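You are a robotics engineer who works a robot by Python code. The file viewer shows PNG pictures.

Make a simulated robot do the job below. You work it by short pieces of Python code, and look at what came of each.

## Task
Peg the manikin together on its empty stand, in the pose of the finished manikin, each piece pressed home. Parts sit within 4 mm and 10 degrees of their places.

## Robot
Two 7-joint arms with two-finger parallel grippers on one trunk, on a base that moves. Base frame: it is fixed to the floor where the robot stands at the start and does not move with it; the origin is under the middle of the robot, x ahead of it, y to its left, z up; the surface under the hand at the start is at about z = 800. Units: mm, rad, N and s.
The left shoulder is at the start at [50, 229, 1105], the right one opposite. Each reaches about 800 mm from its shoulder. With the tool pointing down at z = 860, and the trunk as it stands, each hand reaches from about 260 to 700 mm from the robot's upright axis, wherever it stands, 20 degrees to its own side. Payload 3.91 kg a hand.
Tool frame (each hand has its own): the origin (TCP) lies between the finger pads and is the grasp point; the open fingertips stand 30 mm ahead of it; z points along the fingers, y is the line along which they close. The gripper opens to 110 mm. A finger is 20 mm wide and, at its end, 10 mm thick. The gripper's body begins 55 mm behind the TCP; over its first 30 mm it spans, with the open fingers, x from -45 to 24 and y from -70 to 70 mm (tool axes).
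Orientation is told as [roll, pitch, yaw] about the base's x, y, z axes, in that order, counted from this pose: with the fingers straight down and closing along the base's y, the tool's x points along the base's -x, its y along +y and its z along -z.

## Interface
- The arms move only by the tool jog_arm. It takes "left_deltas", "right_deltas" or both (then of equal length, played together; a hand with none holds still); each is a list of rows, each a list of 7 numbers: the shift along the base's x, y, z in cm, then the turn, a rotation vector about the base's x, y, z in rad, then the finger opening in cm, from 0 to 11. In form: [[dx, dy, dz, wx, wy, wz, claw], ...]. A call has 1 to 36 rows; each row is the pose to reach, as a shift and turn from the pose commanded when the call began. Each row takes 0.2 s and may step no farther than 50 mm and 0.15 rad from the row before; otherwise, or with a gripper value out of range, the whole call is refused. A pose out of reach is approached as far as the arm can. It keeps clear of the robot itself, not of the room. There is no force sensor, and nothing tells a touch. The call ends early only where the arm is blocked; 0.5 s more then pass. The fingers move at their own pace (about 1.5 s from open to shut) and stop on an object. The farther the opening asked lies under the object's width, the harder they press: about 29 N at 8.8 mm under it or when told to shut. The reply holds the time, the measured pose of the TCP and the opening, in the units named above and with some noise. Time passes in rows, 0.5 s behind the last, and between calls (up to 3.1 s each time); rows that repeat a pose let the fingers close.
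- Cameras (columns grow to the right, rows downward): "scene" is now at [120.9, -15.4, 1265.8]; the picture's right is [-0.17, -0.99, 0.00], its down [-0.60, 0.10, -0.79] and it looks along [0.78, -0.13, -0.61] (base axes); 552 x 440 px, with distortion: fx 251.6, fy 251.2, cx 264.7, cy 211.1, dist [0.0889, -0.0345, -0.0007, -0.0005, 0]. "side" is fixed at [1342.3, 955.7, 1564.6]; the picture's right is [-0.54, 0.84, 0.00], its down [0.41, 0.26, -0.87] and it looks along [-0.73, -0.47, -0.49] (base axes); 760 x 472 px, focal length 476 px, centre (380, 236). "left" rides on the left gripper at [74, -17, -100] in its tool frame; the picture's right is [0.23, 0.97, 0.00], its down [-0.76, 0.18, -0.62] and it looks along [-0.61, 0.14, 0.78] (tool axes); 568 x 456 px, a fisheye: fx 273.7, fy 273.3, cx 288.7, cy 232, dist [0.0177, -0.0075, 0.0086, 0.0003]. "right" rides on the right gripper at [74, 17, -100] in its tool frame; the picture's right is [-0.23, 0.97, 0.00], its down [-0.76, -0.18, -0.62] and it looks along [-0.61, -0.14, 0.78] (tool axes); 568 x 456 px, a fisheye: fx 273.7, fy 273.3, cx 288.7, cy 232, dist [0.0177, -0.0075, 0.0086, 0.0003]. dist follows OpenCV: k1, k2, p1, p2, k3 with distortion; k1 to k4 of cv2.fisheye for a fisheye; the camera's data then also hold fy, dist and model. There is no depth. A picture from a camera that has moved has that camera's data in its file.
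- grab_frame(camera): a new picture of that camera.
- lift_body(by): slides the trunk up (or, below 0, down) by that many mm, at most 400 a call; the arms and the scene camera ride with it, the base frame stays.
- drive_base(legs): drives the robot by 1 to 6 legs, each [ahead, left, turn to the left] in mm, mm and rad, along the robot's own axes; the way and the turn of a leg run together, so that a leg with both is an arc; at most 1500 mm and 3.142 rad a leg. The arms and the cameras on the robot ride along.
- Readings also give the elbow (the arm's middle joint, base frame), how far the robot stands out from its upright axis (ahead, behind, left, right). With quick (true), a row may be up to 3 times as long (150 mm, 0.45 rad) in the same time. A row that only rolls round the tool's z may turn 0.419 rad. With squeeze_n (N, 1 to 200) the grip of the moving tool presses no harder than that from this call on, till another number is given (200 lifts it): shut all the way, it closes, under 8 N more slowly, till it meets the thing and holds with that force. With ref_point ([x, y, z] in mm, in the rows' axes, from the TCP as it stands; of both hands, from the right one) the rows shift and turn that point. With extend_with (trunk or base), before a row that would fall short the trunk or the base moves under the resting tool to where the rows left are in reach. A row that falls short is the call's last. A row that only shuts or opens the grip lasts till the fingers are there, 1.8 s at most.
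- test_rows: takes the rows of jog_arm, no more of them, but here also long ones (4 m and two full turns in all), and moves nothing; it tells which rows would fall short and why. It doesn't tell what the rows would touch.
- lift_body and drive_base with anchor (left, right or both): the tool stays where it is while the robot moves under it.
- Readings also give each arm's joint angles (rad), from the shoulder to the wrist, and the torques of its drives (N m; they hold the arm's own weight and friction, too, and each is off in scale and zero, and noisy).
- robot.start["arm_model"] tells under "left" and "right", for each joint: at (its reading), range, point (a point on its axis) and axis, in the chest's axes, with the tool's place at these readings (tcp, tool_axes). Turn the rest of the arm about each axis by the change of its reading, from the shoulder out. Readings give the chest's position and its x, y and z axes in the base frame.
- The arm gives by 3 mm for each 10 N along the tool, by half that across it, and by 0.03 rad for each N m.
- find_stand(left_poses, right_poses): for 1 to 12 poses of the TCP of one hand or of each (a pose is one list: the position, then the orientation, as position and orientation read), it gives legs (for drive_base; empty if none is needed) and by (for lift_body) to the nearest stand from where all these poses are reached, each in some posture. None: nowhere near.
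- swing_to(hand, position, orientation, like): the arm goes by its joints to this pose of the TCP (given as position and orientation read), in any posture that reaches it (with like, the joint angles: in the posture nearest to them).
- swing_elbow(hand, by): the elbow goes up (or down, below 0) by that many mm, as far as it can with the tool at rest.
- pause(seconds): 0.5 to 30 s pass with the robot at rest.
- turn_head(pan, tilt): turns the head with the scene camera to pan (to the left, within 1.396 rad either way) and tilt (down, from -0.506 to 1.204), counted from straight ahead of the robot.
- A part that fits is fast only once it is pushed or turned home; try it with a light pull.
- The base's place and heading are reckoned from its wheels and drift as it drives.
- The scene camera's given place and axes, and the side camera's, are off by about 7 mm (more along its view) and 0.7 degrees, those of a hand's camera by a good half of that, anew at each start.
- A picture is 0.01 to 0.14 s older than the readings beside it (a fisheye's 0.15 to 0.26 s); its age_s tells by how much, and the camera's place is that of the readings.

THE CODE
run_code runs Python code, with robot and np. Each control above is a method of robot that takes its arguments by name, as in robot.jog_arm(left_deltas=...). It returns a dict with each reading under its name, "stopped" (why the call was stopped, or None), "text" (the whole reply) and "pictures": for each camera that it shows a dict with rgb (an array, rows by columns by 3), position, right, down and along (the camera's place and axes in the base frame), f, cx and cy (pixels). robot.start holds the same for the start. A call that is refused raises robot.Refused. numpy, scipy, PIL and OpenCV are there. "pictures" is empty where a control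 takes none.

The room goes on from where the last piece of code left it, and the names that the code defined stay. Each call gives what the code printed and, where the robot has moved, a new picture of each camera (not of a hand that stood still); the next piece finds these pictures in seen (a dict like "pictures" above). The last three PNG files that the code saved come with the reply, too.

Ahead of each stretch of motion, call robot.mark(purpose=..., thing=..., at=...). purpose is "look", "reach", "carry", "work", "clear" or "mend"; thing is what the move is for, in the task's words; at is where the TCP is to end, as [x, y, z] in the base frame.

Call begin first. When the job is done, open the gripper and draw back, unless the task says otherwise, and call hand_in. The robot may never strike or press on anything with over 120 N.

Request:
begin()

```text
The code runs in /workdir/runs/start0.
clock: 0.0
left_position: [457.9, 146.6, 1081.8]
left_orientation: [0.002, -0.001, 0.001]
left_width: 110.1
left_joint angles: [1.765, 0.592, -1.302, 1.628, -1.377, 1.934, -2.047]
left_joint torques: [14.0, -0.48, 6.49, -1.63, -0.05, 0.02, 0.09]
left_elbow: [311.2, 386.3, 1161.7]
right_position: [375.9, -178.1, 1088.2]
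right_orientation: [0.0, 0.001, 0.0]
right_width: 109.9
right_joint angles: [1.709, 0.768, -1.14, 1.96, -1.255, 2.011, -1.855]
right_joint torques: [16.7, 0.27, 3.73, -0.54, -0.1, 0.22, -0.06]
right_elbow: [280.9, -431.6, 1146.2]
trunk travel left (down, up): [-325.0, 178.0]
robot x, y, heading: [0.9, 0.2, -0.002]
stands out: [503.0, 295.0, 454.0, 499.0]
chest position: [-0.3, 1.3, 1105.2]
chest axes: [[1.0, 0.0, 0.0], [0.0, 1.0, 0.0], [0.0, 0.0, 1.0]]
head pan, tilt: [-0.166, 0.66]
at 0 s; pictures: scene, right, left, side
```

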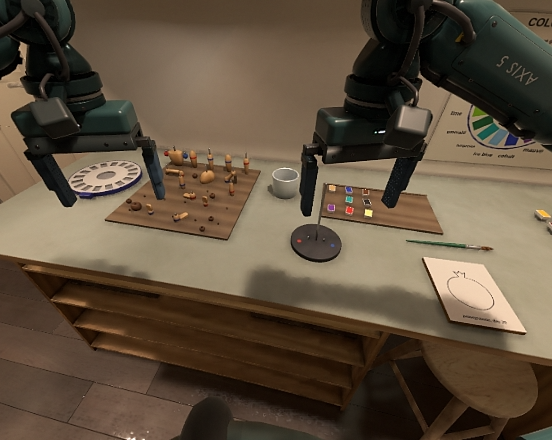

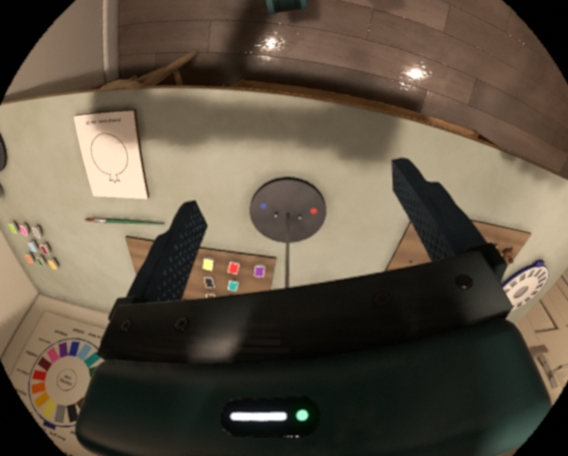

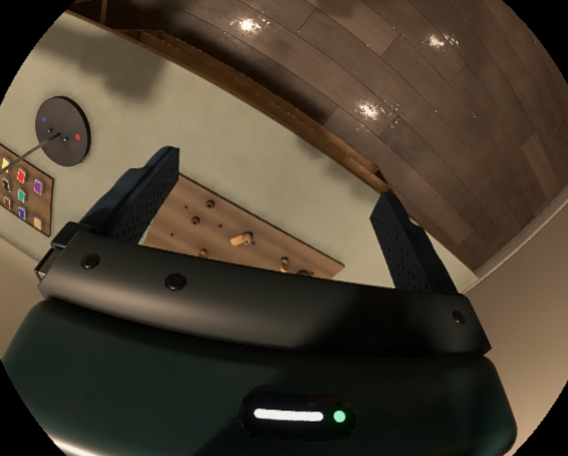

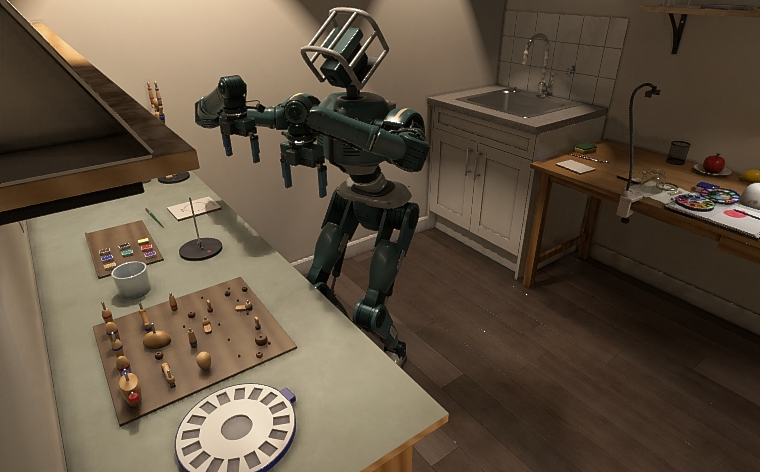

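```python
import cv2, os, json
from PIL import Image
print(robot.start.keys())
print(robot.start['text'])
print(json.dumps(robot.start['arm_model'],default=lambda o:np.array(o).tolist()))
def crop(p, box, s, name):
    rgb = p['rgb'] if isinstance(p,dict) else p
    x0,y0,x1,y1=box
    im=cv2.resize(np.ascontiguousarray(rgb[y0:y1,x0:x1]),None,fx=s,fy=s,interpolation=cv2.INTER_CUBIC)
    Image.fromarray(im).save(name)
P=robot.start['pictures']
for k,v in P.items(): print(k,{a:b for a,b in v.items() if a!='rgb'})
crop(P['side'],(80,260,310,440),5,'a.png')
crop(P['scene'],(95,130,275,250),6,'b.png')
crop(P['side'],(120,60,240,280),5,'c.png')
```

```text
dict_keys(['stopped', 'text', 'clock', 'left_position', 'left_orientation', 'left_width', 'left_joint angles', 'left_joint torques', 'left_elbow', 'right_position', 'right_orientation', 'right_width', 'right_joint angles', 'right_joint torques', 'right_elbow', 'trunk travel left (down, up)', 'robot x, y, heading', 'stands out', 'chest position', 'chest axes', 'head pan, tilt', 'pictures', 'arm_model'])
clock: 0.0
left_position: [457.9, 146.6, 1081.8]
left_orientation: [0.002, -0.001, 0.001]
left_width: 110.1
left_joint angles: [1.765, 0.592, -1.302, 1.628, -1.377, 1.934, -2.047]
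left_joint torques: [14.0, -0.48, 6.49, -1.63, -0.05, 0.02, 0.09]
left_elbow: [311.2, 386.3, 1161.7]
right_position: [375.9, -178.1, 1088.2]
right_orientation: [0.0, 0.001, 0.0]
right_width: 109.9
right_joint angles: [1.709, 0.768, -1.14, 1.96, -1.255, 2.011, -1.855]
right_joint torques: [16.7, 0.27, 3.73, -0.54, -0.1, 0.22, -0.06]
right_elbow: [280.9, -431.6, 1146.2]
trunk travel left (down, up): [-325.0, 178.0]
robot x, y, heading: [0.9, 0.2, -0.002]
stands out: [503.0, 295.0, 454.0, 499.0]
chest position: [-0.3, 1.3, 1105.2]
chest axes: [[1.0, 0.0, 0.0], [0.0, 1.0, 0.0], [0.0, 0.0, 1.0]]
head pan, tilt: [-0.166, 0.66]
{"left": {"at": [1.764, 0.59184, -1.30114, 1.62822, -1.37706, 1.93348, -2.04762], "range": [[-1.15192, 2.96706], [-0.40143, 2.56563], [-2.56563, 2.56563], [0.03491, 2.51327], [-2.86234, 2.86234], [-2.00713, 2.00713], [-3.00197, 3.00197]], "point": [[50.0, 164.6, 0.0], [50.0, 229.0, 0.0], [125.7, 280.9, 14.8], [312.0, 385.9, 56.7], [370.0, 316.4, 94.4], [457.5, 147.0, 166.8], [457.6, 147.0, 111.8]], "axis": [[0.0, -1.0, 0.0], [-0.1921, 0.0, 0.9814], [-0.8145, -0.5579, -0.1594], [0.3309, -0.2211, -0.9174], [-0.4291, 0.8306, -0.3549], [0.8885, 0.459, 0.0], [-0.0001, 0.0002, 1.0]], "slides": [false, false, false, false, false, false, false], "tcp": [457.6, 146.9, -23.2], "tool_axes": [[-1.0, -0.0001, -0.0001], [-0.0001, 1.0, -0.0002], [0.0001, -0.0002, -1.0]]}, "right": {"at": [1.70798, 0.76725, -1.14005, 1.95983, -1.25542, 2.00992, -1.85598], "range": [[-1.15192, 2.96706], [-0.40143, 2.56563], [-2.56563, 2.56563], [0.03491, 2.51327], [-2.86234, 2.86234], [-2.00713, 2.00713], [-3.00197, 3.00197]], "point": [[50.0, -164.6, 0.0], [50.0, -229.0, 0.0], [116.3, -293.6, 9.2], [282.4, -431.1, 40.5], [324.4, -355.6, 87.0], [376.3, -178.4, 173.7], [376.3, -178.4, 118.7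]], "axis": [[0.0, -1.0, 0.0], [0.1368, 0.0, -0.9906], [0.7131, -0.6941, 0.0985], [-0.4114, -0.3006, 0.8604], [0.2547, 0.8685, 0.4252], [-0.9596, 0.2814, 0.0], [0.0001, 0.0001, -1.0]], "slides": [false, false, false, false, false, false, false], "tcp": [376.3, -178.4, -16.3], "tool_axes": [[-1.0, 0.0001, -0.0001], [0.0001, 1.0, 0.0001], [0.0001, 0.0001, -1.0]]}}
scene {'position': array([ 120.9,  -15.4, 1265.8]), 'right': array([-0.1657, -0.9862,  0.    ]), 'down': array([-0.605 ,  0.1016, -0.7897]), 'along': array([ 0.7788, -0.1308, -0.6135]), 'f': 251.6, 'cx': 264.7, 'cy': 211.1, 'fy': 251.2, 'dist': array([ 0.0889, -0.0345, -0.0007, -0.0005,  0.    ]), 'model': 'radial', 'age_s': 0.088}
right {'position': array([ 301.3, -160.4, 1188.7]), 'right': array([ 2.278e-01,  9.737e-01, -4.000e-04]), 'down': array([ 0.7613, -0.1778,  0.6234]), 'along': array([ 0.607 , -0.1422, -0.7818]), 'f': 273.7, 'cx': 288.7, 'cy': 232.0, 'fy': 273.3, 'dist': array([ 0.0177, -0.0075,  0.0086,  0.0003]), 'model': 'fisheye', 'age_s': 0.184}
left {'position': array([ 384.3,  132.1, 1181.7]), 'right': array([-0.2269,  0.9739, -0.0013]), 'down': array([0.7613, 0.1782, 0.6235]), 'along': array([ 0.6074,  0.1405, -0.7819]), 'f': 273.7, 'cx': 288.7, 'cy': 232.0, 'fy': 273.3, 'dist': array([ 0.0177, -0.0075,  0.0086,  0.0003]), 'model': 'fisheye', 'age_s': 0.221}
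side {'position': array([1342.3,  955.7, 1564.6]), 'right': array([-0.5406,  0.8413,  0.    ]), 'down': array([ 0.4114,  0.2644, -0.8723]), 'along': array([-0.7338, -0.4716, -0.489 ]), 'f': 476.1, 'cx': 380.0, 'cy': 236.0, 'age_s': 0.076}
at 0 s; pictures: a.png, b.png, c.png
```

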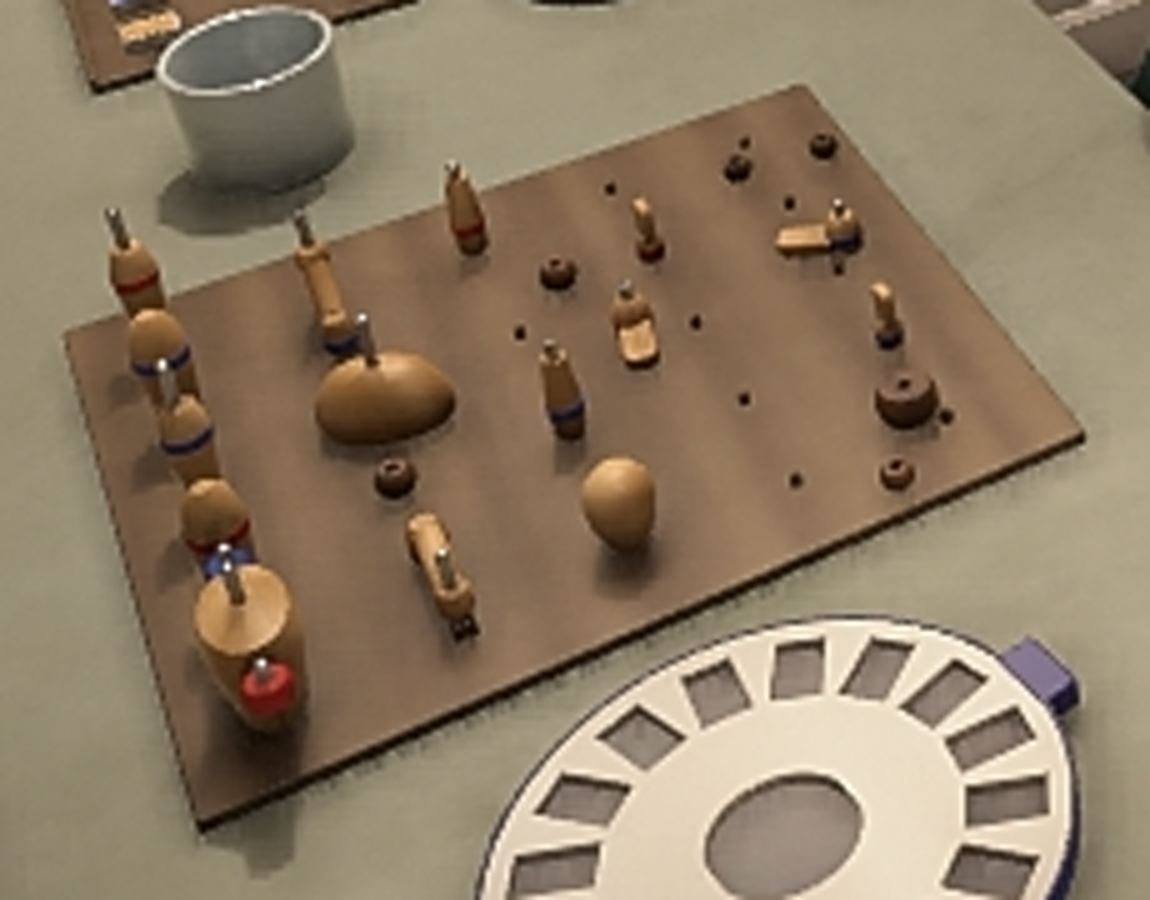

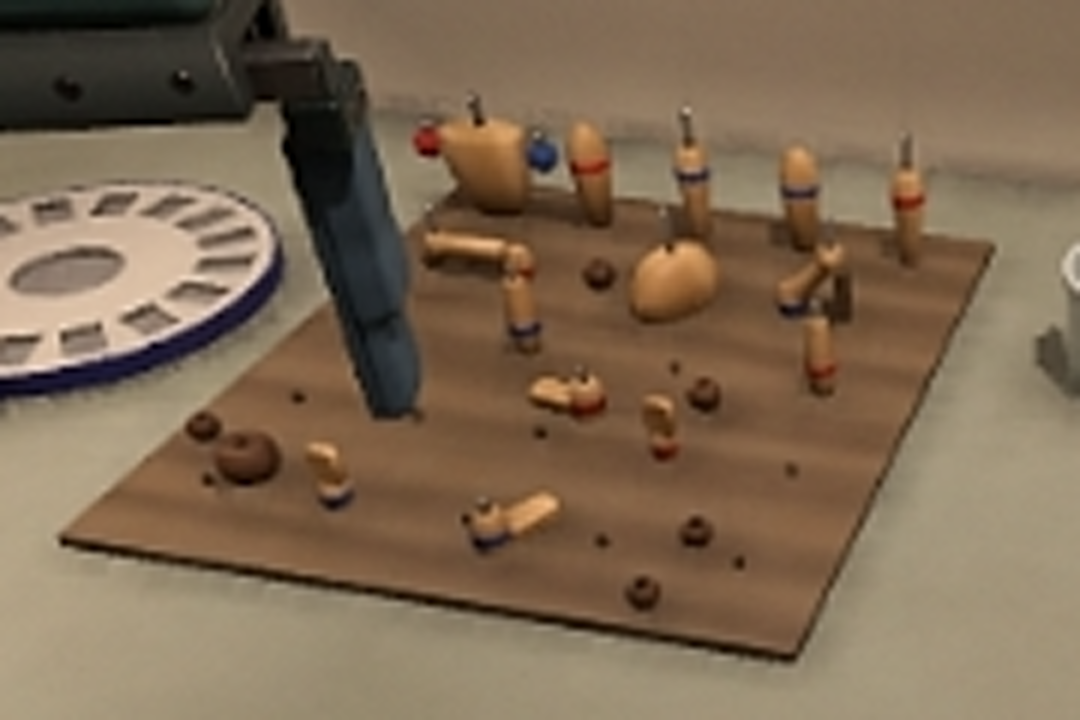

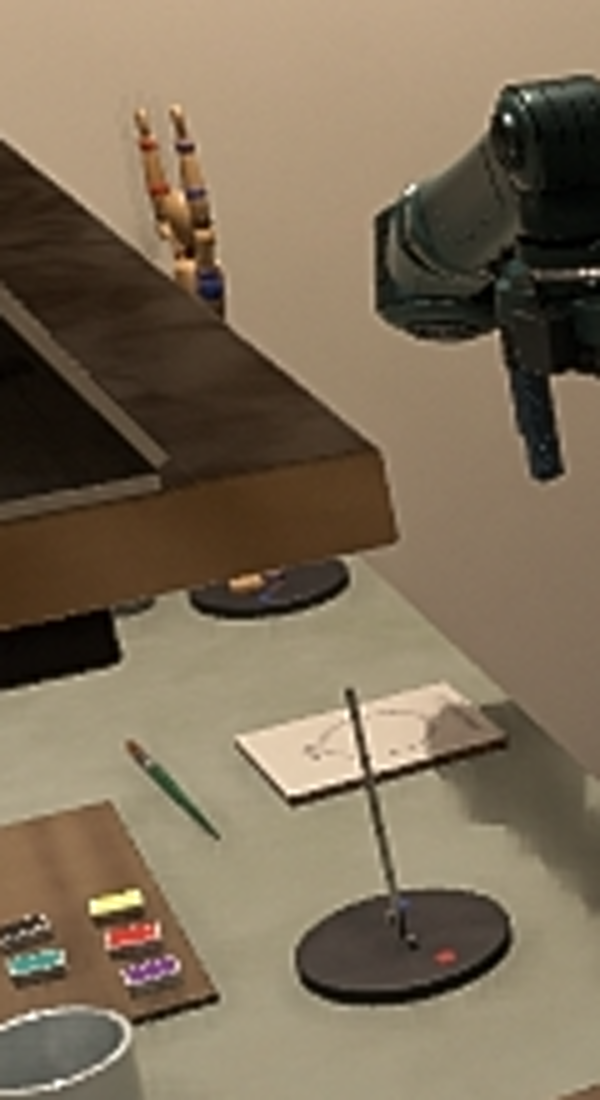

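```python
def ray(p,u,v):
    pt=np.array([[[u,v]]],float)
    K=np.array([[p['f'],0,p['cx']],[0,p.get('fy',p['f']),p['cy']],[0,0,1]])
    if p.get('model')=='fisheye':
        n=cv2.fisheye.undistortPoints(pt,K,np.array(p['dist'],float))[0,0]
    elif p.get('model')=='radial':
        n=cv2.undistortPointsIter(pt,K,np.array(p['dist'],float),None,None,(3,50,1e-9))[0,0]
    else:
        n=np.array([(u-p['cx'])/p['f'],(v-p['cy'])/p['f']])
    d=n[0]*np.array(p['right'])+n[1]*np.array(p['down'])+np.array(p['along'])
    return np.array(p['position'],float), d/np.linalg.norm(d)
def onz(p,u,v,z):
    o,d=ray(p,u,v); return o+d*(z-o[2])/d[2]
def proj(p,X):
    X=np.atleast_2d(np.array(X,float))-np.array(p['position'])
    x=X@np.array(p['right']);y=X@np.array(p['down']);z=X@np.array(p['along'])
    fx=p['f'];fy=p.get('fy',fx)
    if p.get('model')=='fisheye':
        r=np.hypot(x,y)+1e-12;th=np.arctan2(r,z);k=p['dist']
        td=th*(1+k[0]*th**2+k[1]*th**4+k[2]*th**6+k[3]*th**8)
        a=td*x/r;b=td*y/r
    elif p.get('model')=='radial':
        a=x/z;b=y/z;r2=a*a+b*b;k1,k2,p1,p2,k3=p['dist']
        s=1+k1*r2+k2*r2**2+k3*r2**3
        a,b=a*s+2*p1*a*b+p2*(r2+2*a*a), b*s+p1*(r2+2*b*b)+2*p2*a*b
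    else:
        a=x/z;b=y/z
    return np.stack([fx*a+p['cx'],fy*b+p['cy']],1)
def tri(obs):
    A=np.zeros((3,3));b=np.zeros(3);R=[]
    for p,u,v in obs:
        o,d=ray(p,u,v);M=np.eye(3)-np.outer(d,d);A+=M;b+=M@o;R.append((o,M))
    X=np.linalg.solve(A,b)
    return X,[round(float(np.linalg.norm(M@(X-o))),1) for o,M in R]
np.set_printoptions(precision=1,suppress=True)
S0=P
print('board corners side',[onz(P['side'],80+u/5,260+v/5,806) for u,v in [(66,333),(803,86),(1083,435),(200,822)]])
print('board corners scene',[onz(P['scene'],95+u/6,130+v/6,806) for u,v in [(993,243),(795,655),(60,537)]])
print('stand',onz(P['side'],200,248,810),onz(P['scene'],316,241,810),onz(P['right'],288,209,810),onz(P['left'],62,130,810))
print('model',onz(P['side'],174,177,810))
print('edge',onz(P['side'],448,415,800),onz(P['side'],193,172,800),onz(P['scene'],0,255,800),onz(P['scene'],550,357,800))
robot.mark(purpose='look',thing='finished manikin',at=[376,-178,1088])
r=robot.turn_head(pan=-1.25,tilt=0.45)
print(r['text'])
```

```text
board corners side [array([ 960.3, -119.2,  806. ]), array([616.7,  21.6, 806. ]), array([747.2, 345.1, 806. ]), array([1091.5,  204.2,  806. ])]
board corners scene [array([ 952.2, -139.1,  806. ]), array([603.2,   1.6, 806. ]), array([740.2, 330.1, 806. ])]
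stand [ 575.8 -200.6  810. ] [ 555. -221.  810.] [ 547.4 -219.3  810. ] [ 544.7 -226.2  810. ]
model [ 251.  -764.6  810. ]
edge [728.  719.8 800. ] [ 156.  -767.1  800. ] [648.3 527.8 800. ] [ 239.3 -519.7  800. ]
clock: 1.7
left_position: [457.9, 146.6, 1081.8]
left_orientation: [0.002, -0.001, 0.001]
left_width: 110.1
left_joint angles: [1.765, 0.592, -1.302, 1.628, -1.377, 1.934, -2.047]
left_joint torques: [14.03, 0.07, 6.78, -1.61, -0.09, 0.0, 0.07]
left_elbow: [311.2, 386.3, 1161.7]
right_position: [375.9, -178.1, 1088.2]
right_orientation: [0.0, 0.001, 0.0]
right_width: 109.9
right_joint angles: [1.709, 0.768, -1.14, 1.96, -1.255, 2.011, -1.855]
right_joint torques: [16.64, 0.44, 3.78, -0.59, -0.11, 0.22, -0.06]
right_elbow: [280.9, -431.6, 1146.2]
trunk travel left (down, up): [-325.0, 178.0]
robot x, y, heading: [0.9, 0.2, -0.002]
stands out: [503.0, 295.0, 454.0, 499.0]
chest position: [-0.3, 1.3, 1105.2]
chest axes: [[1.0, 0.0, 0.0], [0.0, 1.0, 0.0], [0.0, 0.0, 1.0]]
head pan, tilt: [-1.248, 0.45]
at 2 s; pictures: scene, side
```

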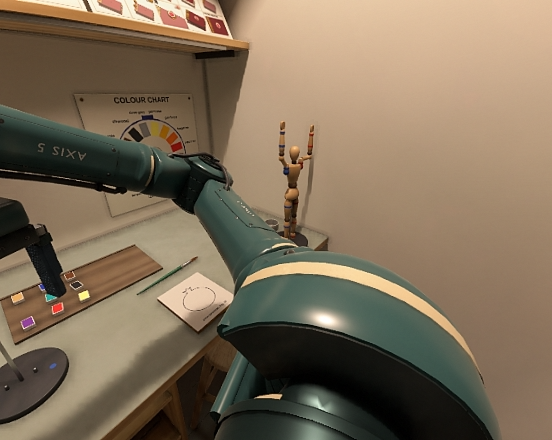

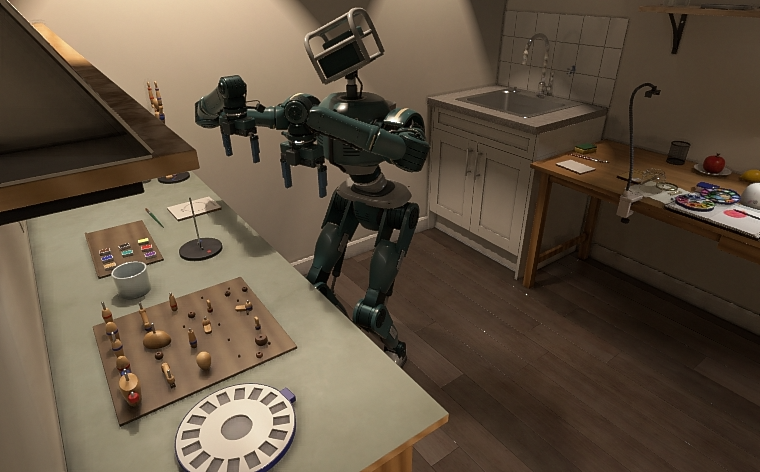

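```python
def grab(cam,n=6):
    fr=[]
    for i in range(n):
        r=robot.grab_frame(camera=cam)
        fr.append(r['pictures'][cam])
    p=dict(fr[-1])
    p['rgb']=np.clip(np.mean([f['rgb'].astype(float) for f in fr],0)+.5,0,255).astype(np.uint8)
    for k in ['position','right','down','along']:
        p[k]=np.mean([f[k] for f in fr],0)
    return p
r=robot.grab_frame(camera='scene'); print(r['text'])
M1=grab('scene',8)
print({a:b for a,b in M1.items() if a!='rgb'})
crop(M1,(255,112,335,257),8,'a.png')
SD=grab('side',8)
crop(SD,(85,270,235,430),7,'b.png')
crop(SD,(180,270,305,380),8,'c.png')
print(robot.grab_frame(camera='scene').get('clock'))
```

```text
taken
{'position': array([  60.8,  -94.2, 1286.1]), 'right': array([-0.9, -0.3,  0. ]), 'down': array([-0.1,  0.4, -0.9]), 'along': array([ 0.3, -0.9, -0.4]), 'f': 251.6, 'cx': 264.7, 'cy': 211.1, 'fy': 251.2, 'dist': array([ 0.1, -0. , -0. , -0. ,  0. ]), 'model': 'radial', 'age_s': 0.072}
None
at 2 s; pictures: a.png, b.png, c.png
```

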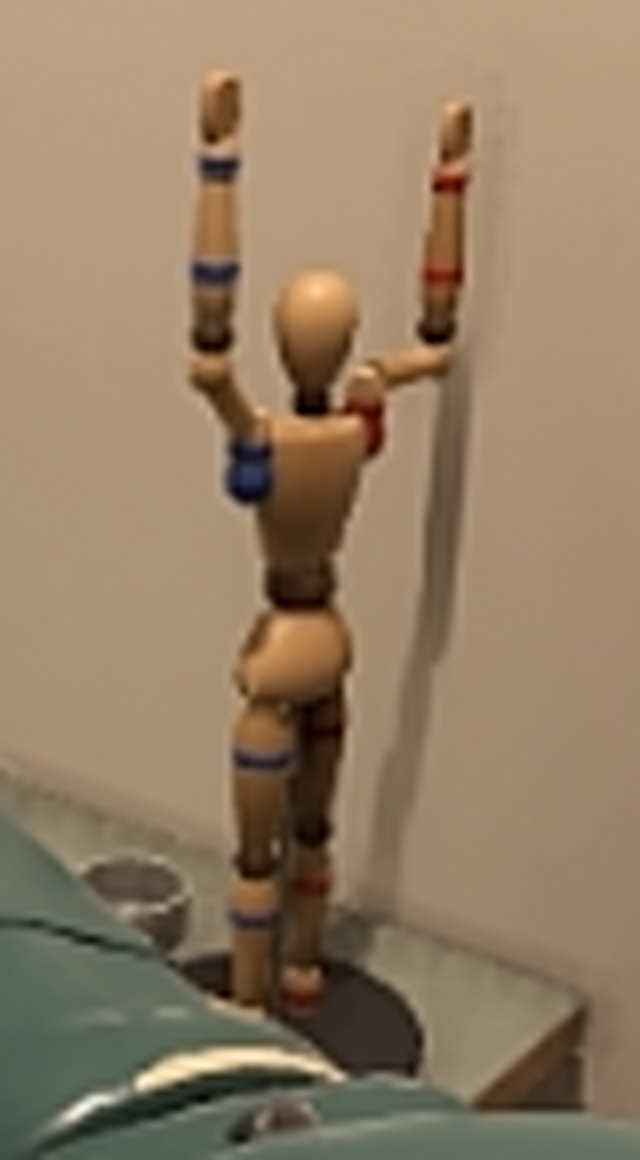

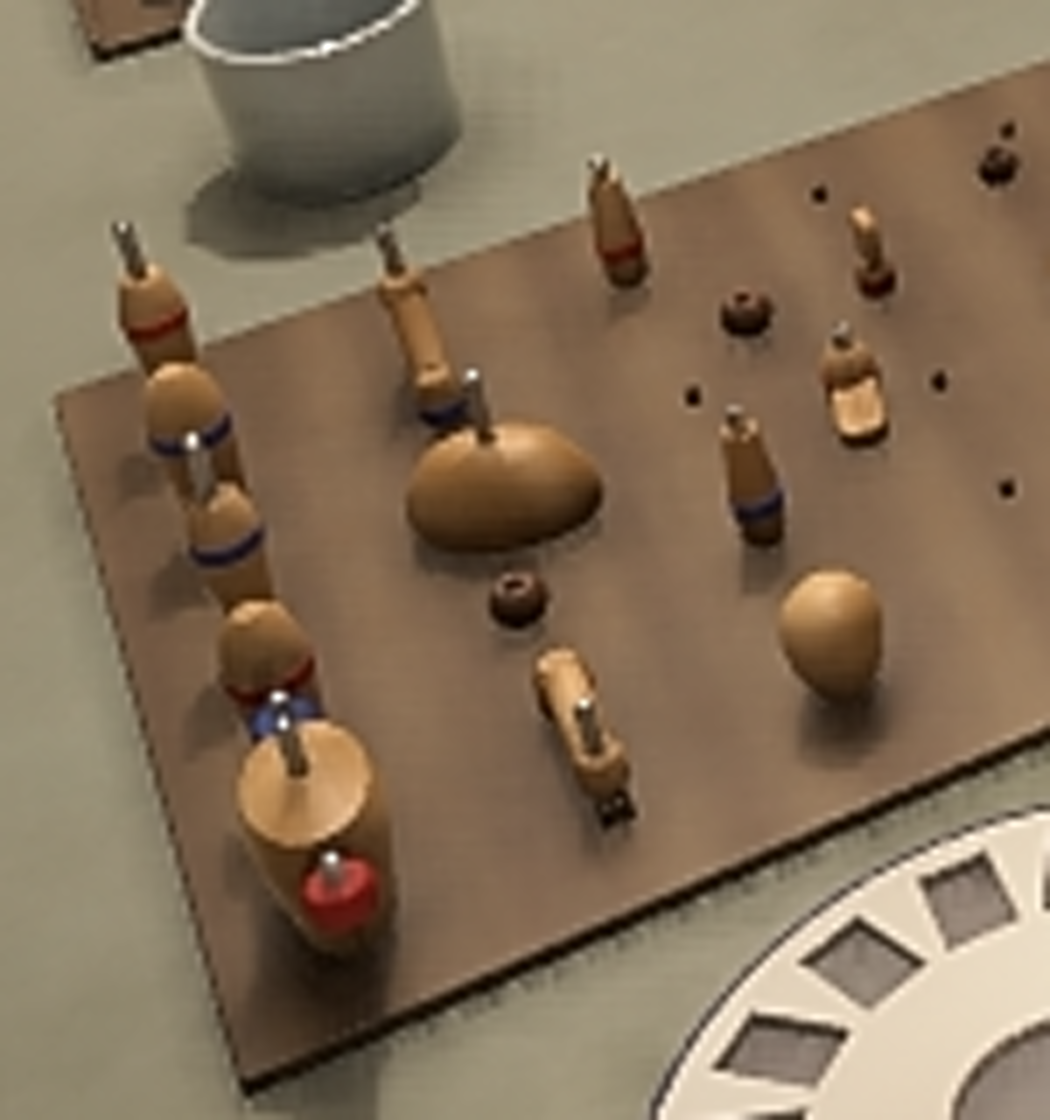

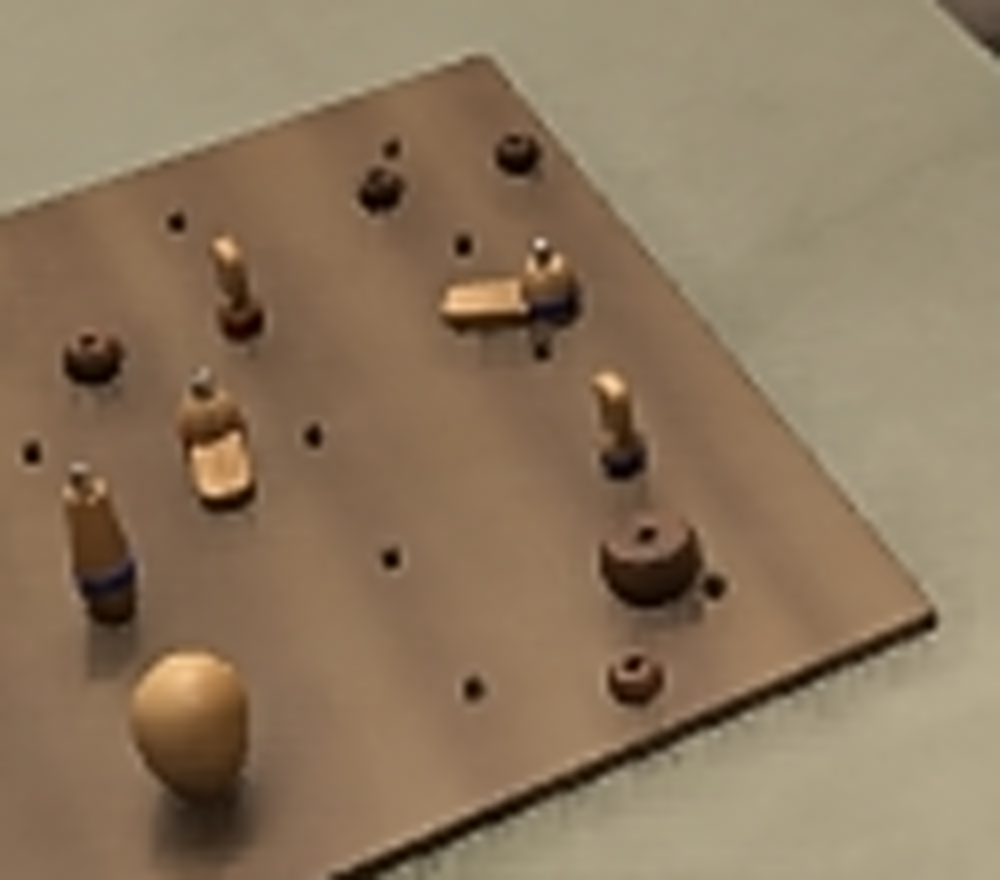

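```python
from scipy.spatial.transform import Rotation as Rot
from scipy.optimize import least_squares
AM=robot.start['arm_model']
a0=np.radians(-21); U=np.array([np.cos(a0),np.sin(a0),0]); V=np.array([-np.sin(a0),np.cos(a0),0])
def uv(X): X=np.array(X); return np.array([X@U,X@V,X[2]])
def onplane(p,u,v,n,c):
    o,d=ray(p,u,v); return o+d*(c-o@n)/(d@n)
print('back edge',uv(onz(S0['scene'],290,165,800)),uv(onz(SD,48,330,800)),uv(onz(M1,60,255,800)))
print('counter end',uv(onz(M1,328,236,800)),uv(onz(M1,255,207,800)))
wall=1030
print('bracket',uv(onplane(M1,197,55,U,wall)),'chart',uv(onplane(M1,75,94,U,wall)),uv(onplane(M1,192,93,U,wall)))
for z in (1350,1400,1450): print(z,'shelf',uv(onz(M1,249,50,z)),uv(onz(M1,0,12,z)),uv(onz(SD,198,168,z)),uv(onz(SD,35,25,z)))
print('blue hand',tri([(M1,255+220/8,112+72/8),(SD,120+178/5,60+105/5)]))
print('red hand',tri([(M1,255+455/8,112+102/8),(SD,120+141/5,60+108/5)]))
print('rod top',tri([(S0['scene'],325,184),(SD,120+350/5,60+688/5)]))
crop(SD,(290,150,440,400),4,'a.png')
crop(S0['right'],(238,165,338,295),8,'b.png')
crop(M1,(0,0,552,440),2,'c.png')
def fk(hand,q,chest=np.array([0,0,1105.]),Rc=np.eye(3)):
    m=AM[hand];R=np.eye(3);t=np.zeros(3);pts=[]
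    for i in range(7):
        ax=np.array(m['axis'][i]);ax=ax/np.linalg.norm(ax);p=np.array(m['point'][i])
        pts.append(chest+Rc@(R@p+t))
        Ri=Rot.from_rotvec(ax*(q[i]-m['at'][i])).as_matrix()
        t=R@(p-Ri@p)+t;R=R@Ri
    return chest+Rc@(R@np.array(m['tcp'])+t), Rc@R@np.array(m['tool_axes']).T, np.array(pts)
print(fk('left',robot.start['left_joint angles']))
```

```text
back edge [1015.6  109.5  800. ] [1030.  173.  800.] [1025.1 -184.9  800. ]
counter end [ 416.7 -827.6  800. ] [ 791.3 -847.6  800. ]
bracket [1030.  -798.  1392.2] chart [1030.  -357.1 1259.8] [1030.  -752.8 1263.5]
1350 shelf [ 495.4 -509.5 1350. ] [ 504.4 -150.4 1350. ] [ 763.9  792.8 1350. ] [  784.7 -1365.   1350. ]
1400 shelf [ 812.2 -856.3 1400. ] [ 828.2 -216.2 1400. ] [ 798.1  928.  1400. ] [ 814.1 -727.  1400. ]
1450 shelf [ 1129.  -1203.2  1450. ] [1152.1 -282.1 1450. ] [ 832.3 1063.3 1450. ] [ 843.4  -89.  1450. ]
blue hand (array([ 237.2, -764.5, 1202.6]), [7.4, 7.4])
red hand (array([ 181.7, -901.8, 1177.6]), [8.9, 8.9])
rod top (array([ 561.6, -220.6,  973.3]), [2.8, 2.8])
(array([ 457.6,  147.1, 1082. ]), array([[-1., -0.,  0.],
       [-0.,  1.,  0.],
       [-0.,  0., -1.]]), array([[  50. ,  164.6, 1105. ],
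       [  50. ,  229. , 1105. ],
       [ 125.7,  280.9, 1119.9],
       [ 311.9,  385.9, 1161.9],
       [ 369.9,  316.4, 1199.6],
       [ 457.5,  147. , 1272. ],
       [ 457.6,  147.1, 1217. ]]))
at 2 s; pictures: a.png, b.png, c.png
```

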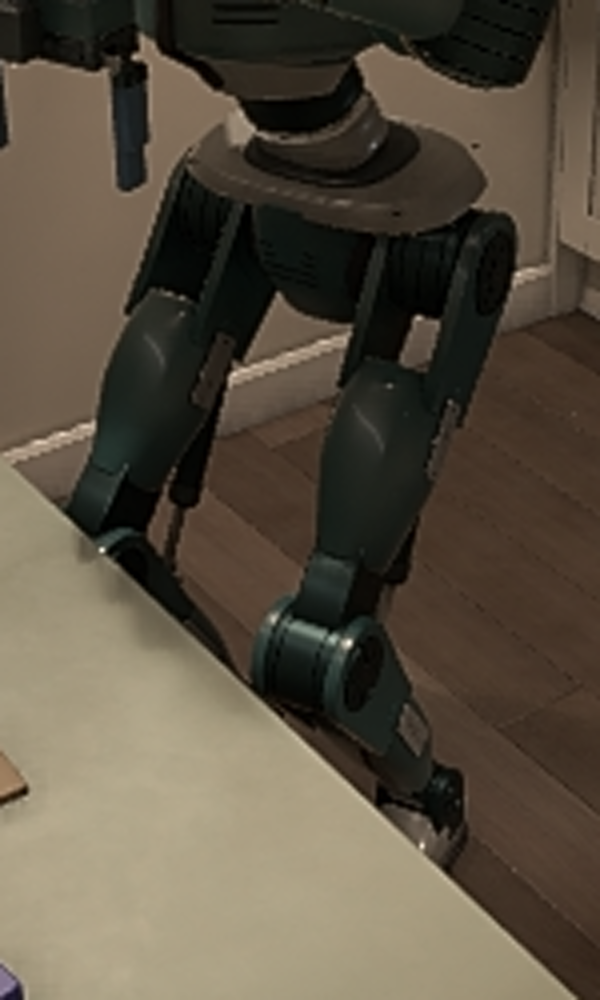

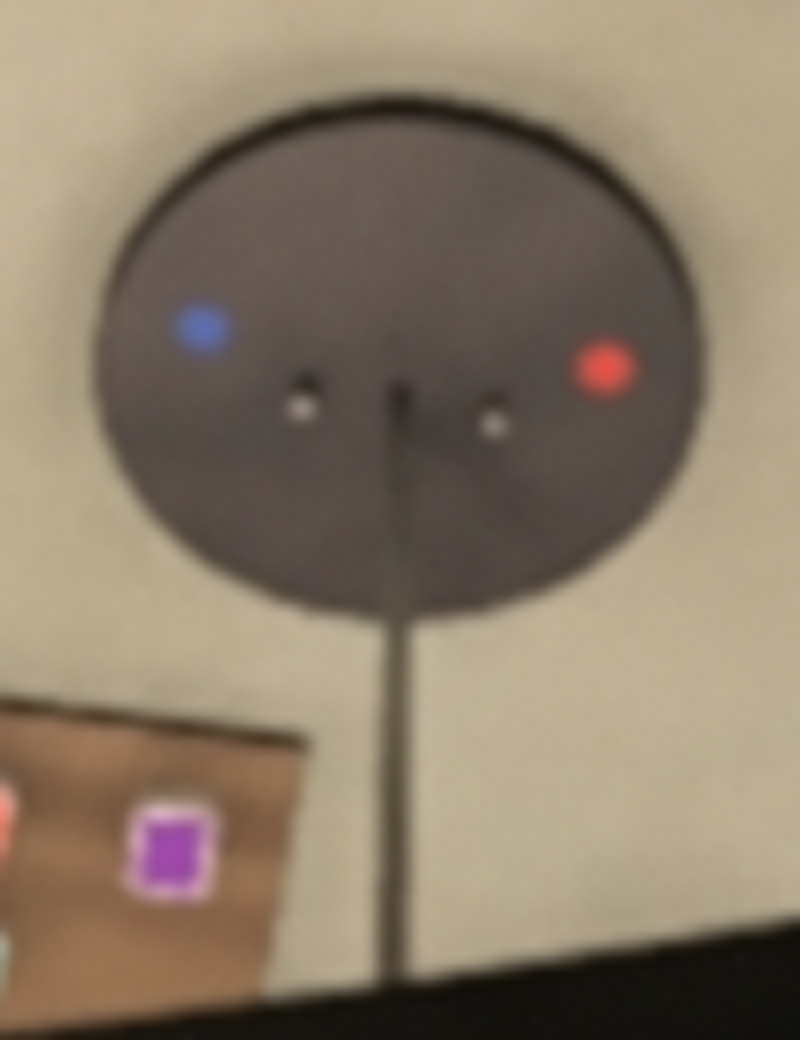

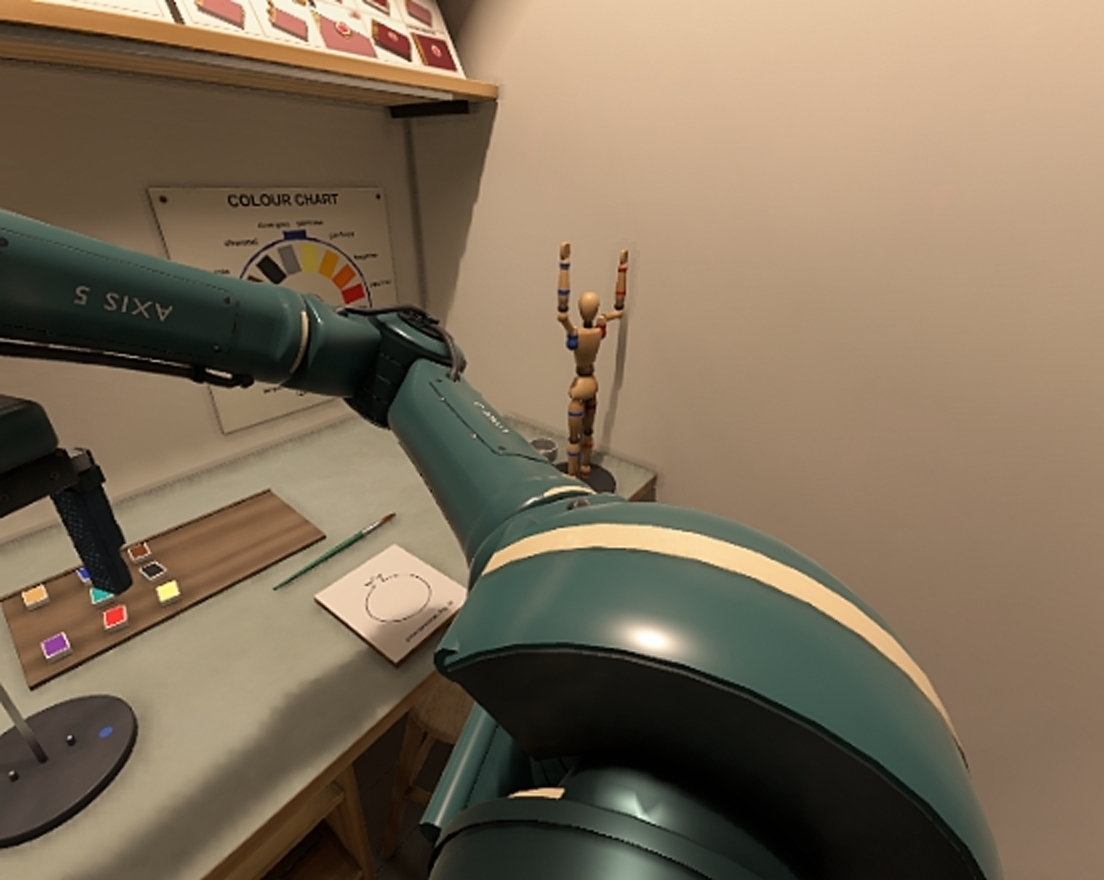

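```python
from scipy.spatial.transform import Slerp
from scipy.interpolate import CubicSpline, PchipInterpolator
R0=np.diag([-1.,1,-1])
def rpy2R(o): return Rot.from_euler('xyz',o).as_matrix()@R0
def R2rpy(R): return Rot.from_matrix(R@R0.T).as_euler('xyz')
def Rz(d): return Rot.from_euler('z',d,degrees=True).as_matrix()
def tool(head,tilt,roll=0): # fingers lean toward heading (deg) by tilt (deg)
    return Rz(head)@Rot.from_euler('y',-tilt,degrees=True).as_matrix()@R0@Rz(roll)
def W(u,v,z): return u*U+v*V+np.array([0,0,z])
CAM={'left':np.array([74,-17,-100.]),'right':np.array([74,17,-100.])}
last=robot.start
cmd={h:[np.array(robot.start[h+'_position'],float),R0.copy(),110.] for h in ('left','right')}
def meas(h,r=None):
    r=r or last
    return np.array(r[h+'_position'],float),rpy2R(r[h+'_orientation'])
def path(h,wps,step=38.,rstep=0.125,n=None,ease=True):
    """wps: list of (pos,R,width); smooth path through them from the commanded pose"""
    pts=[cmd[h]]+[list(w) for w in wps]
    Ps=np.array([p[0] for p in pts],float);Rs=Rot.from_matrix([p[1] for p in pts]);Ws=np.array([p[2] for p in pts],float)
    d=[max(np.linalg.norm(Ps[i+1]-Ps[i])/step,(Rs[i+1]*Rs[i].inv()).magnitude()/rstep,1e-3) for i in range(len(pts)-1)]
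    s=np.r_[0,np.cumsum(d)]
    fp=PchipInterpolator(s,Ps);fr=Slerp(s,Rs)
    N=n or max(1,int(np.ceil(s[-1]*(1.15 if ease else 1)+(1 if ease else 0))))
    while True:
        w=np.ones(N)
        if ease and N>=4: w[0]=.55;w[-1]=.35;w[-2]=.75
        t=np.clip(np.cumsum(w)/w.sum()*s[-1],0,s[-1])
        out=[(fp(x),fr(x).as_matrix(),float(np.interp(x,s,Ws))) for x in t]
        al=[cmd[h]]+out
        ok=all(np.linalg.norm(al[i+1][0]-al[i][0])<49 and Rot.from_matrix(al[i+1][1]@al[i][1].T).magnitude()<.148 for i in range(N))
        if ok: return out
        N+=1
def rows(h,poses):
    p0,Rr,_=cmd[h]
    return [[*map(float,(p-p0)/10),*map(float,Rot.from_matrix(R@Rr.T).as_rotvec()),float(np.clip(w/10,0,11))] for p,R,w in poses]
def test(**kw):
    r=robot.test_rows(**{h+'_deltas':rows(h,v) for h,v in kw.items()}); return r['text']
LOG=[]
def play(left=None,right=None,**kw):
    global last
    ps={h:list(v) for h,v in (('left',left),('right',right)) if v is not None}
    N=max(len(v) for v in ps.values())
    for v in ps.values(): v+= [v[-1]]*(N-len(v))
    for i in range(0,N,36):
        r=robot.jog_arm(**{h+'_deltas':rows(h,v[i:i+36]) for h,v in ps.items()},**kw)
        last=r;LOG.append({k:v for k,v in r.items() if k!='pictures'})
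        for h,v in ps.items(): cmd[h]=list(v[i:i+36][-1])
        if r['stopped']:
            print('STOPPED',r['stopped']);print(r['text'])
            for h in ps: cmd[h]=[*meas(h),cmd[h][2]]
            raise RuntimeError('stopped')
    for h in ps:
        p,R=meas(h)
        print(h,'at',p,'err',p-cmd[h][0],'rot',np.degrees(Rot.from_matrix(R@cmd[h][1].T).as_rotvec()).round(2).tolist(),'w',r[h+'_width'],'chest z',r['chest position'][2],'t',r['clock'])
    return r
mc=onz(M1,255+297/8,112+1022/8,812);print('model stand',mc,uv(mc))
print('knee',onplane(SD,290+300/4,150+660/4,np.array([0,1,0]),110),onplane(SD,290+260/4,150+660/4,np.array([0,1,0]),80),onplane(S0['scene'],210,400,np.array([0,1,0]),110),onplane(S0['right'],285,12,np.array([0,1,0]),-110))
def campose(h,c,head,tilt):
    R=tool(head,tilt); return (c-R@CAM[h],R,110.)
V1=campose('right',W(560,-410,1010),-122,42)
V2=campose('right',W(530,-430,1300),-116,35)
V3=campose('right',W(300,-590,1310),-52,30)
for v in (V1,V2,V3): print(uv(v[0]),uv(v[0]+30*v[1][:,2]))
print(test(right=[V1]));print(test(right=[V1,V2]));print(test(right=[V1,V2,V3]))
```

```text
model stand [ 207.2 -836.   812. ] [ 493.  -706.2  812. ]
knee [134.9 110.  384.7] [160.   80.  388.6] [436.7 110.  267.8] [  -84.6  -110.  -1930.7]
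[ 520.1 -526.4  985.2] [ 516.2 -546.1  962.9]
[ 502.8 -546.  1260.5] [ 501.3 -563.2 1236. ]
[ 389.  -663.3 1260.4] [ 401.9 -671.1 1234.4]
right hand would fall short: row 1 (row 1: joint 3, 6 at its end (1 is at the shoulder); short by 208.0 mm and 0.873 rad; another posture of the arm reaches the last pose; with extend_with the robot looks for a place from which the rows are in reach)
right hand would fall short: row 1, 2 (row 1: joint 3, 6 at its end (1 is at the shoulder); short by 208.0 mm and 0.873 rad; another posture of the arm reaches the last pose; with extend_with the robot looks for a place from which the rows are in reach)
right hand would fall short: row 1, 2, 3 (row 1: joint 3, 6 at its end (1 is at the shoulder); short by 208.0 mm and 0.873 rad; another posture of the arm reaches the last pose; with extend_with the robot looks for a place from which the rows are in reach)
at 2 s; pictures: scene, side
```

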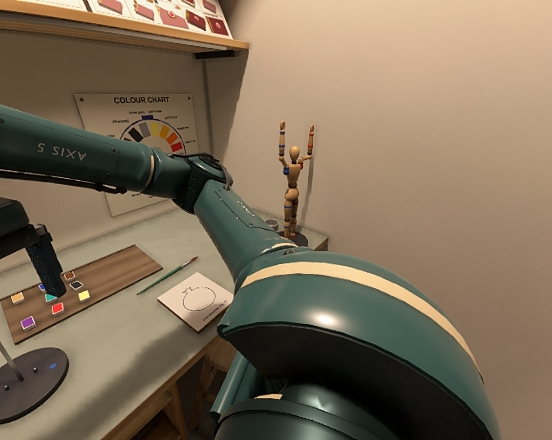

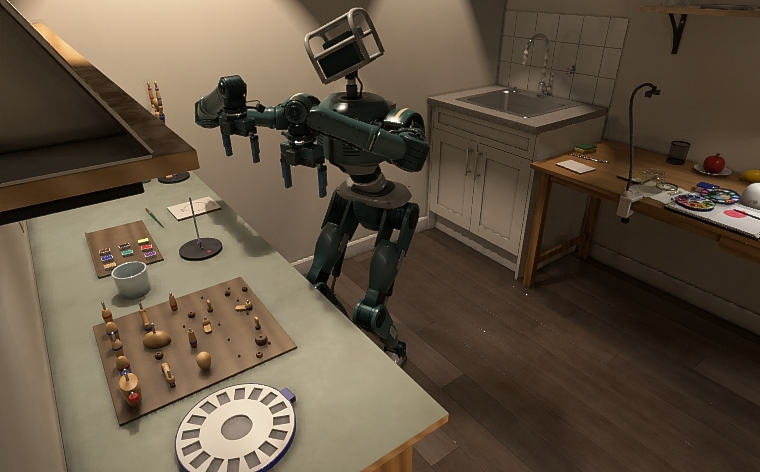

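```python
def _rot(ax,a):
    K=np.array([[0,-ax[2],ax[1]],[ax[2],0,-ax[0]],[-ax[1],ax[0],0]]);return np.eye(3)+np.sin(a)*K+(1-np.cos(a))*K@K
_M={h:dict(ax=np.array([np.array(a)/np.linalg.norm(a) for a in AM[h]['axis']]),pt=np.array(AM[h]['point']),at=np.array(AM[h]['at']),tcp=np.array(AM[h]['tcp']),R=np.array(AM[h]['tool_axes']).T,rg=np.array(AM[h]['range'])) for h in AM}
def fkj(h,q):
    m=_M[h];R=np.eye(3);t=np.zeros(3);A=[];Pp=[]
    for i in range(7):
        A.append(R@m['ax'][i]);Pp.append(R@m['pt'][i]+t)
        Ri=_rot(m['ax'][i],q[i]-m['at'][i]);t=R@(m['pt'][i]-Ri@m['pt'][i])+t;R=R@Ri
    p=R@m['tcp']+t;A=np.array(A);Pp=np.array(Pp)
    J=np.vstack([np.cross(A,p-Pp).T/300,A.T])
    return p,R@m['R'],J,Pp
def ik(h,p,R,q0,base=(0,0,0,1105),it=80):
    Rb=Rz(base[2]);p=Rb.T@(p-np.array([base[0],base[1],base[3]]));R=Rb.T@R
    rg=_M[h]['rg'];q=np.array(q0,float)
    for k in range(it):
        pp,RR,J,Pp=fkj(h,q)
        e=np.r_[(p-pp)/300,Rot.from_matrix(R@RR.T).as_rotvec()]
        lo=q-rg[:,0];hi=rg[:,1]-q
        g=np.exp(-lo/.25)-np.exp(-hi/.25)
        Ji=J.T@np.linalg.inv(J@J.T+1e-3*np.eye(6))
        dq=Ji@e+(np.eye(7)-np.linalg.pinv(J)@J)@g*(0.15 if k<it-10 else 0)
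        dq*=min(1,.3/max(np.abs(dq).max(),1e-9))
        q=np.clip(q+dq,rg[:,0],rg[:,1])
    pp,RR,J,Pp=fkj(h,q)
    err=np.linalg.norm(p-pp)+300*Rot.from_matrix(R@RR.T).magnitude()
    mg=np.minimum(q-rg[:,0],rg[:,1]-q)
    return q,err,mg.min(),Rb@Pp[3]+np.array([base[0],base[1],base[3]])
qr=np.array(last['right_joint angles']);ql=np.array(last['left_joint angles'])
mc3=mc.copy()
def lookpose(h,target,dist,head,z,tilt):
    c=np.array([target[0]-dist*np.cos(np.radians(head)),target[1]-dist*np.sin(np.radians(head)),z])
    return campose(h,c,head,tilt)
np.set_printoptions(precision=2,suppress=True)
for head in (-120,-105,-90,-75,-60,-45):
  for z,tilt,dist in ((1000,40,250),(1300,35,230),(1330,20,200)):
    v=lookpose('right',mc,dist,head,z,tilt)
    q,e,m,el=ik('right',v[0],v[1],qr)
    print(head,z,q,round(e,1),round(m,2),uv(el).round())
```

```text
-120 1000 [ 1.07  1.73 -1.12  1.54 -2.16  1.76 -1.27] 0.0 0.25 [ 217. -493. 1128.]
-120 1300 [ 2.83  1.16 -2.25  0.86 -2.35  2.01 -1.97] 56.1 0.0 [ 279. -436. 1232.]
-120 1330 [ 2.64  0.96 -2.05  0.25 -2.27  2.01 -2.21] 4.7 0.0 [ 310. -387. 1269.]
-105 1000 [ 1.05  1.96 -1.21  1.78 -2.1   1.51 -1.39] 0.0 0.49 [ 156. -500. 1161.]
-105 1300 [ 2.82  1.35 -1.89  1.13 -2.61  2.01 -2.28] 106.6 0.0 [ 266. -463. 1184.]
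-105 1330 [ 2.9   1.17 -2.1   0.69 -2.32  2.01 -2.32] 67.3 0.0 [ 268. -441. 1235.]
-90 1000 [ 1.25  2.15 -1.39  1.92 -2.14  1.32 -1.65] 0.0 0.41 [  90. -500. 1157.]
-90 1300 [ 2.67  1.46 -1.5   1.27 -2.72  2.01 -2.61] 119.9 0.0 [ 260. -473. 1154.]
-90 1330 [ 2.94  1.27 -1.89  0.82 -2.5   2.01 -2.63] 100.7 0.0 [ 259. -458. 1210.]
-75 1000 [ 1.44  2.32 -1.5   1.95 -2.1   1.13 -2.05] 0.0 0.24 [  32. -490. 1133.]
-75 1300 [ 2.56  1.51 -1.22  1.29 -2.72  2.01 -2.93] 113.6 0.0 [ 253. -478. 1140.]
-75 1330 [ 2.97  1.31 -1.76  0.83 -2.59  2.01 -2.96] 104.6 0.0 [ 254. -464. 1201.]
-60 1000 [ 1.44  2.44 -1.53  1.85 -1.86  0.89 -2.54] 0.0 0.13 [  -1. -477. 1136.]
-60 1300 [ 2.79  1.51 -1.28  1.19 -2.69  2.01 -3.  ] 136.7 0.0 [ 246. -481. 1142.]
-60 1330 [ 2.97  1.31 -1.72  0.73 -2.61  2.01 -3.  ] 126.7 0.0 [ 253. -463. 1203.]
-45 1000 [ 1.59  2.45 -1.53  1.65 -1.57  0.93 -3.  ] 47.5 0.0 [  -7. -475. 1101.]
-45 1300 [ 0.93  2.14 -0.33  0.98 -1.55  1.71 -3.  ] 86.9 0.0 [ 114. -486. 1216.]
-45 1330 [ 2.97  1.27 -1.76  0.57 -2.62  2.01 -3.  ] 212.6 0.0 [ 254. -458. 1214.]
at 2 s; pictures: none, as the robot has not moved
```

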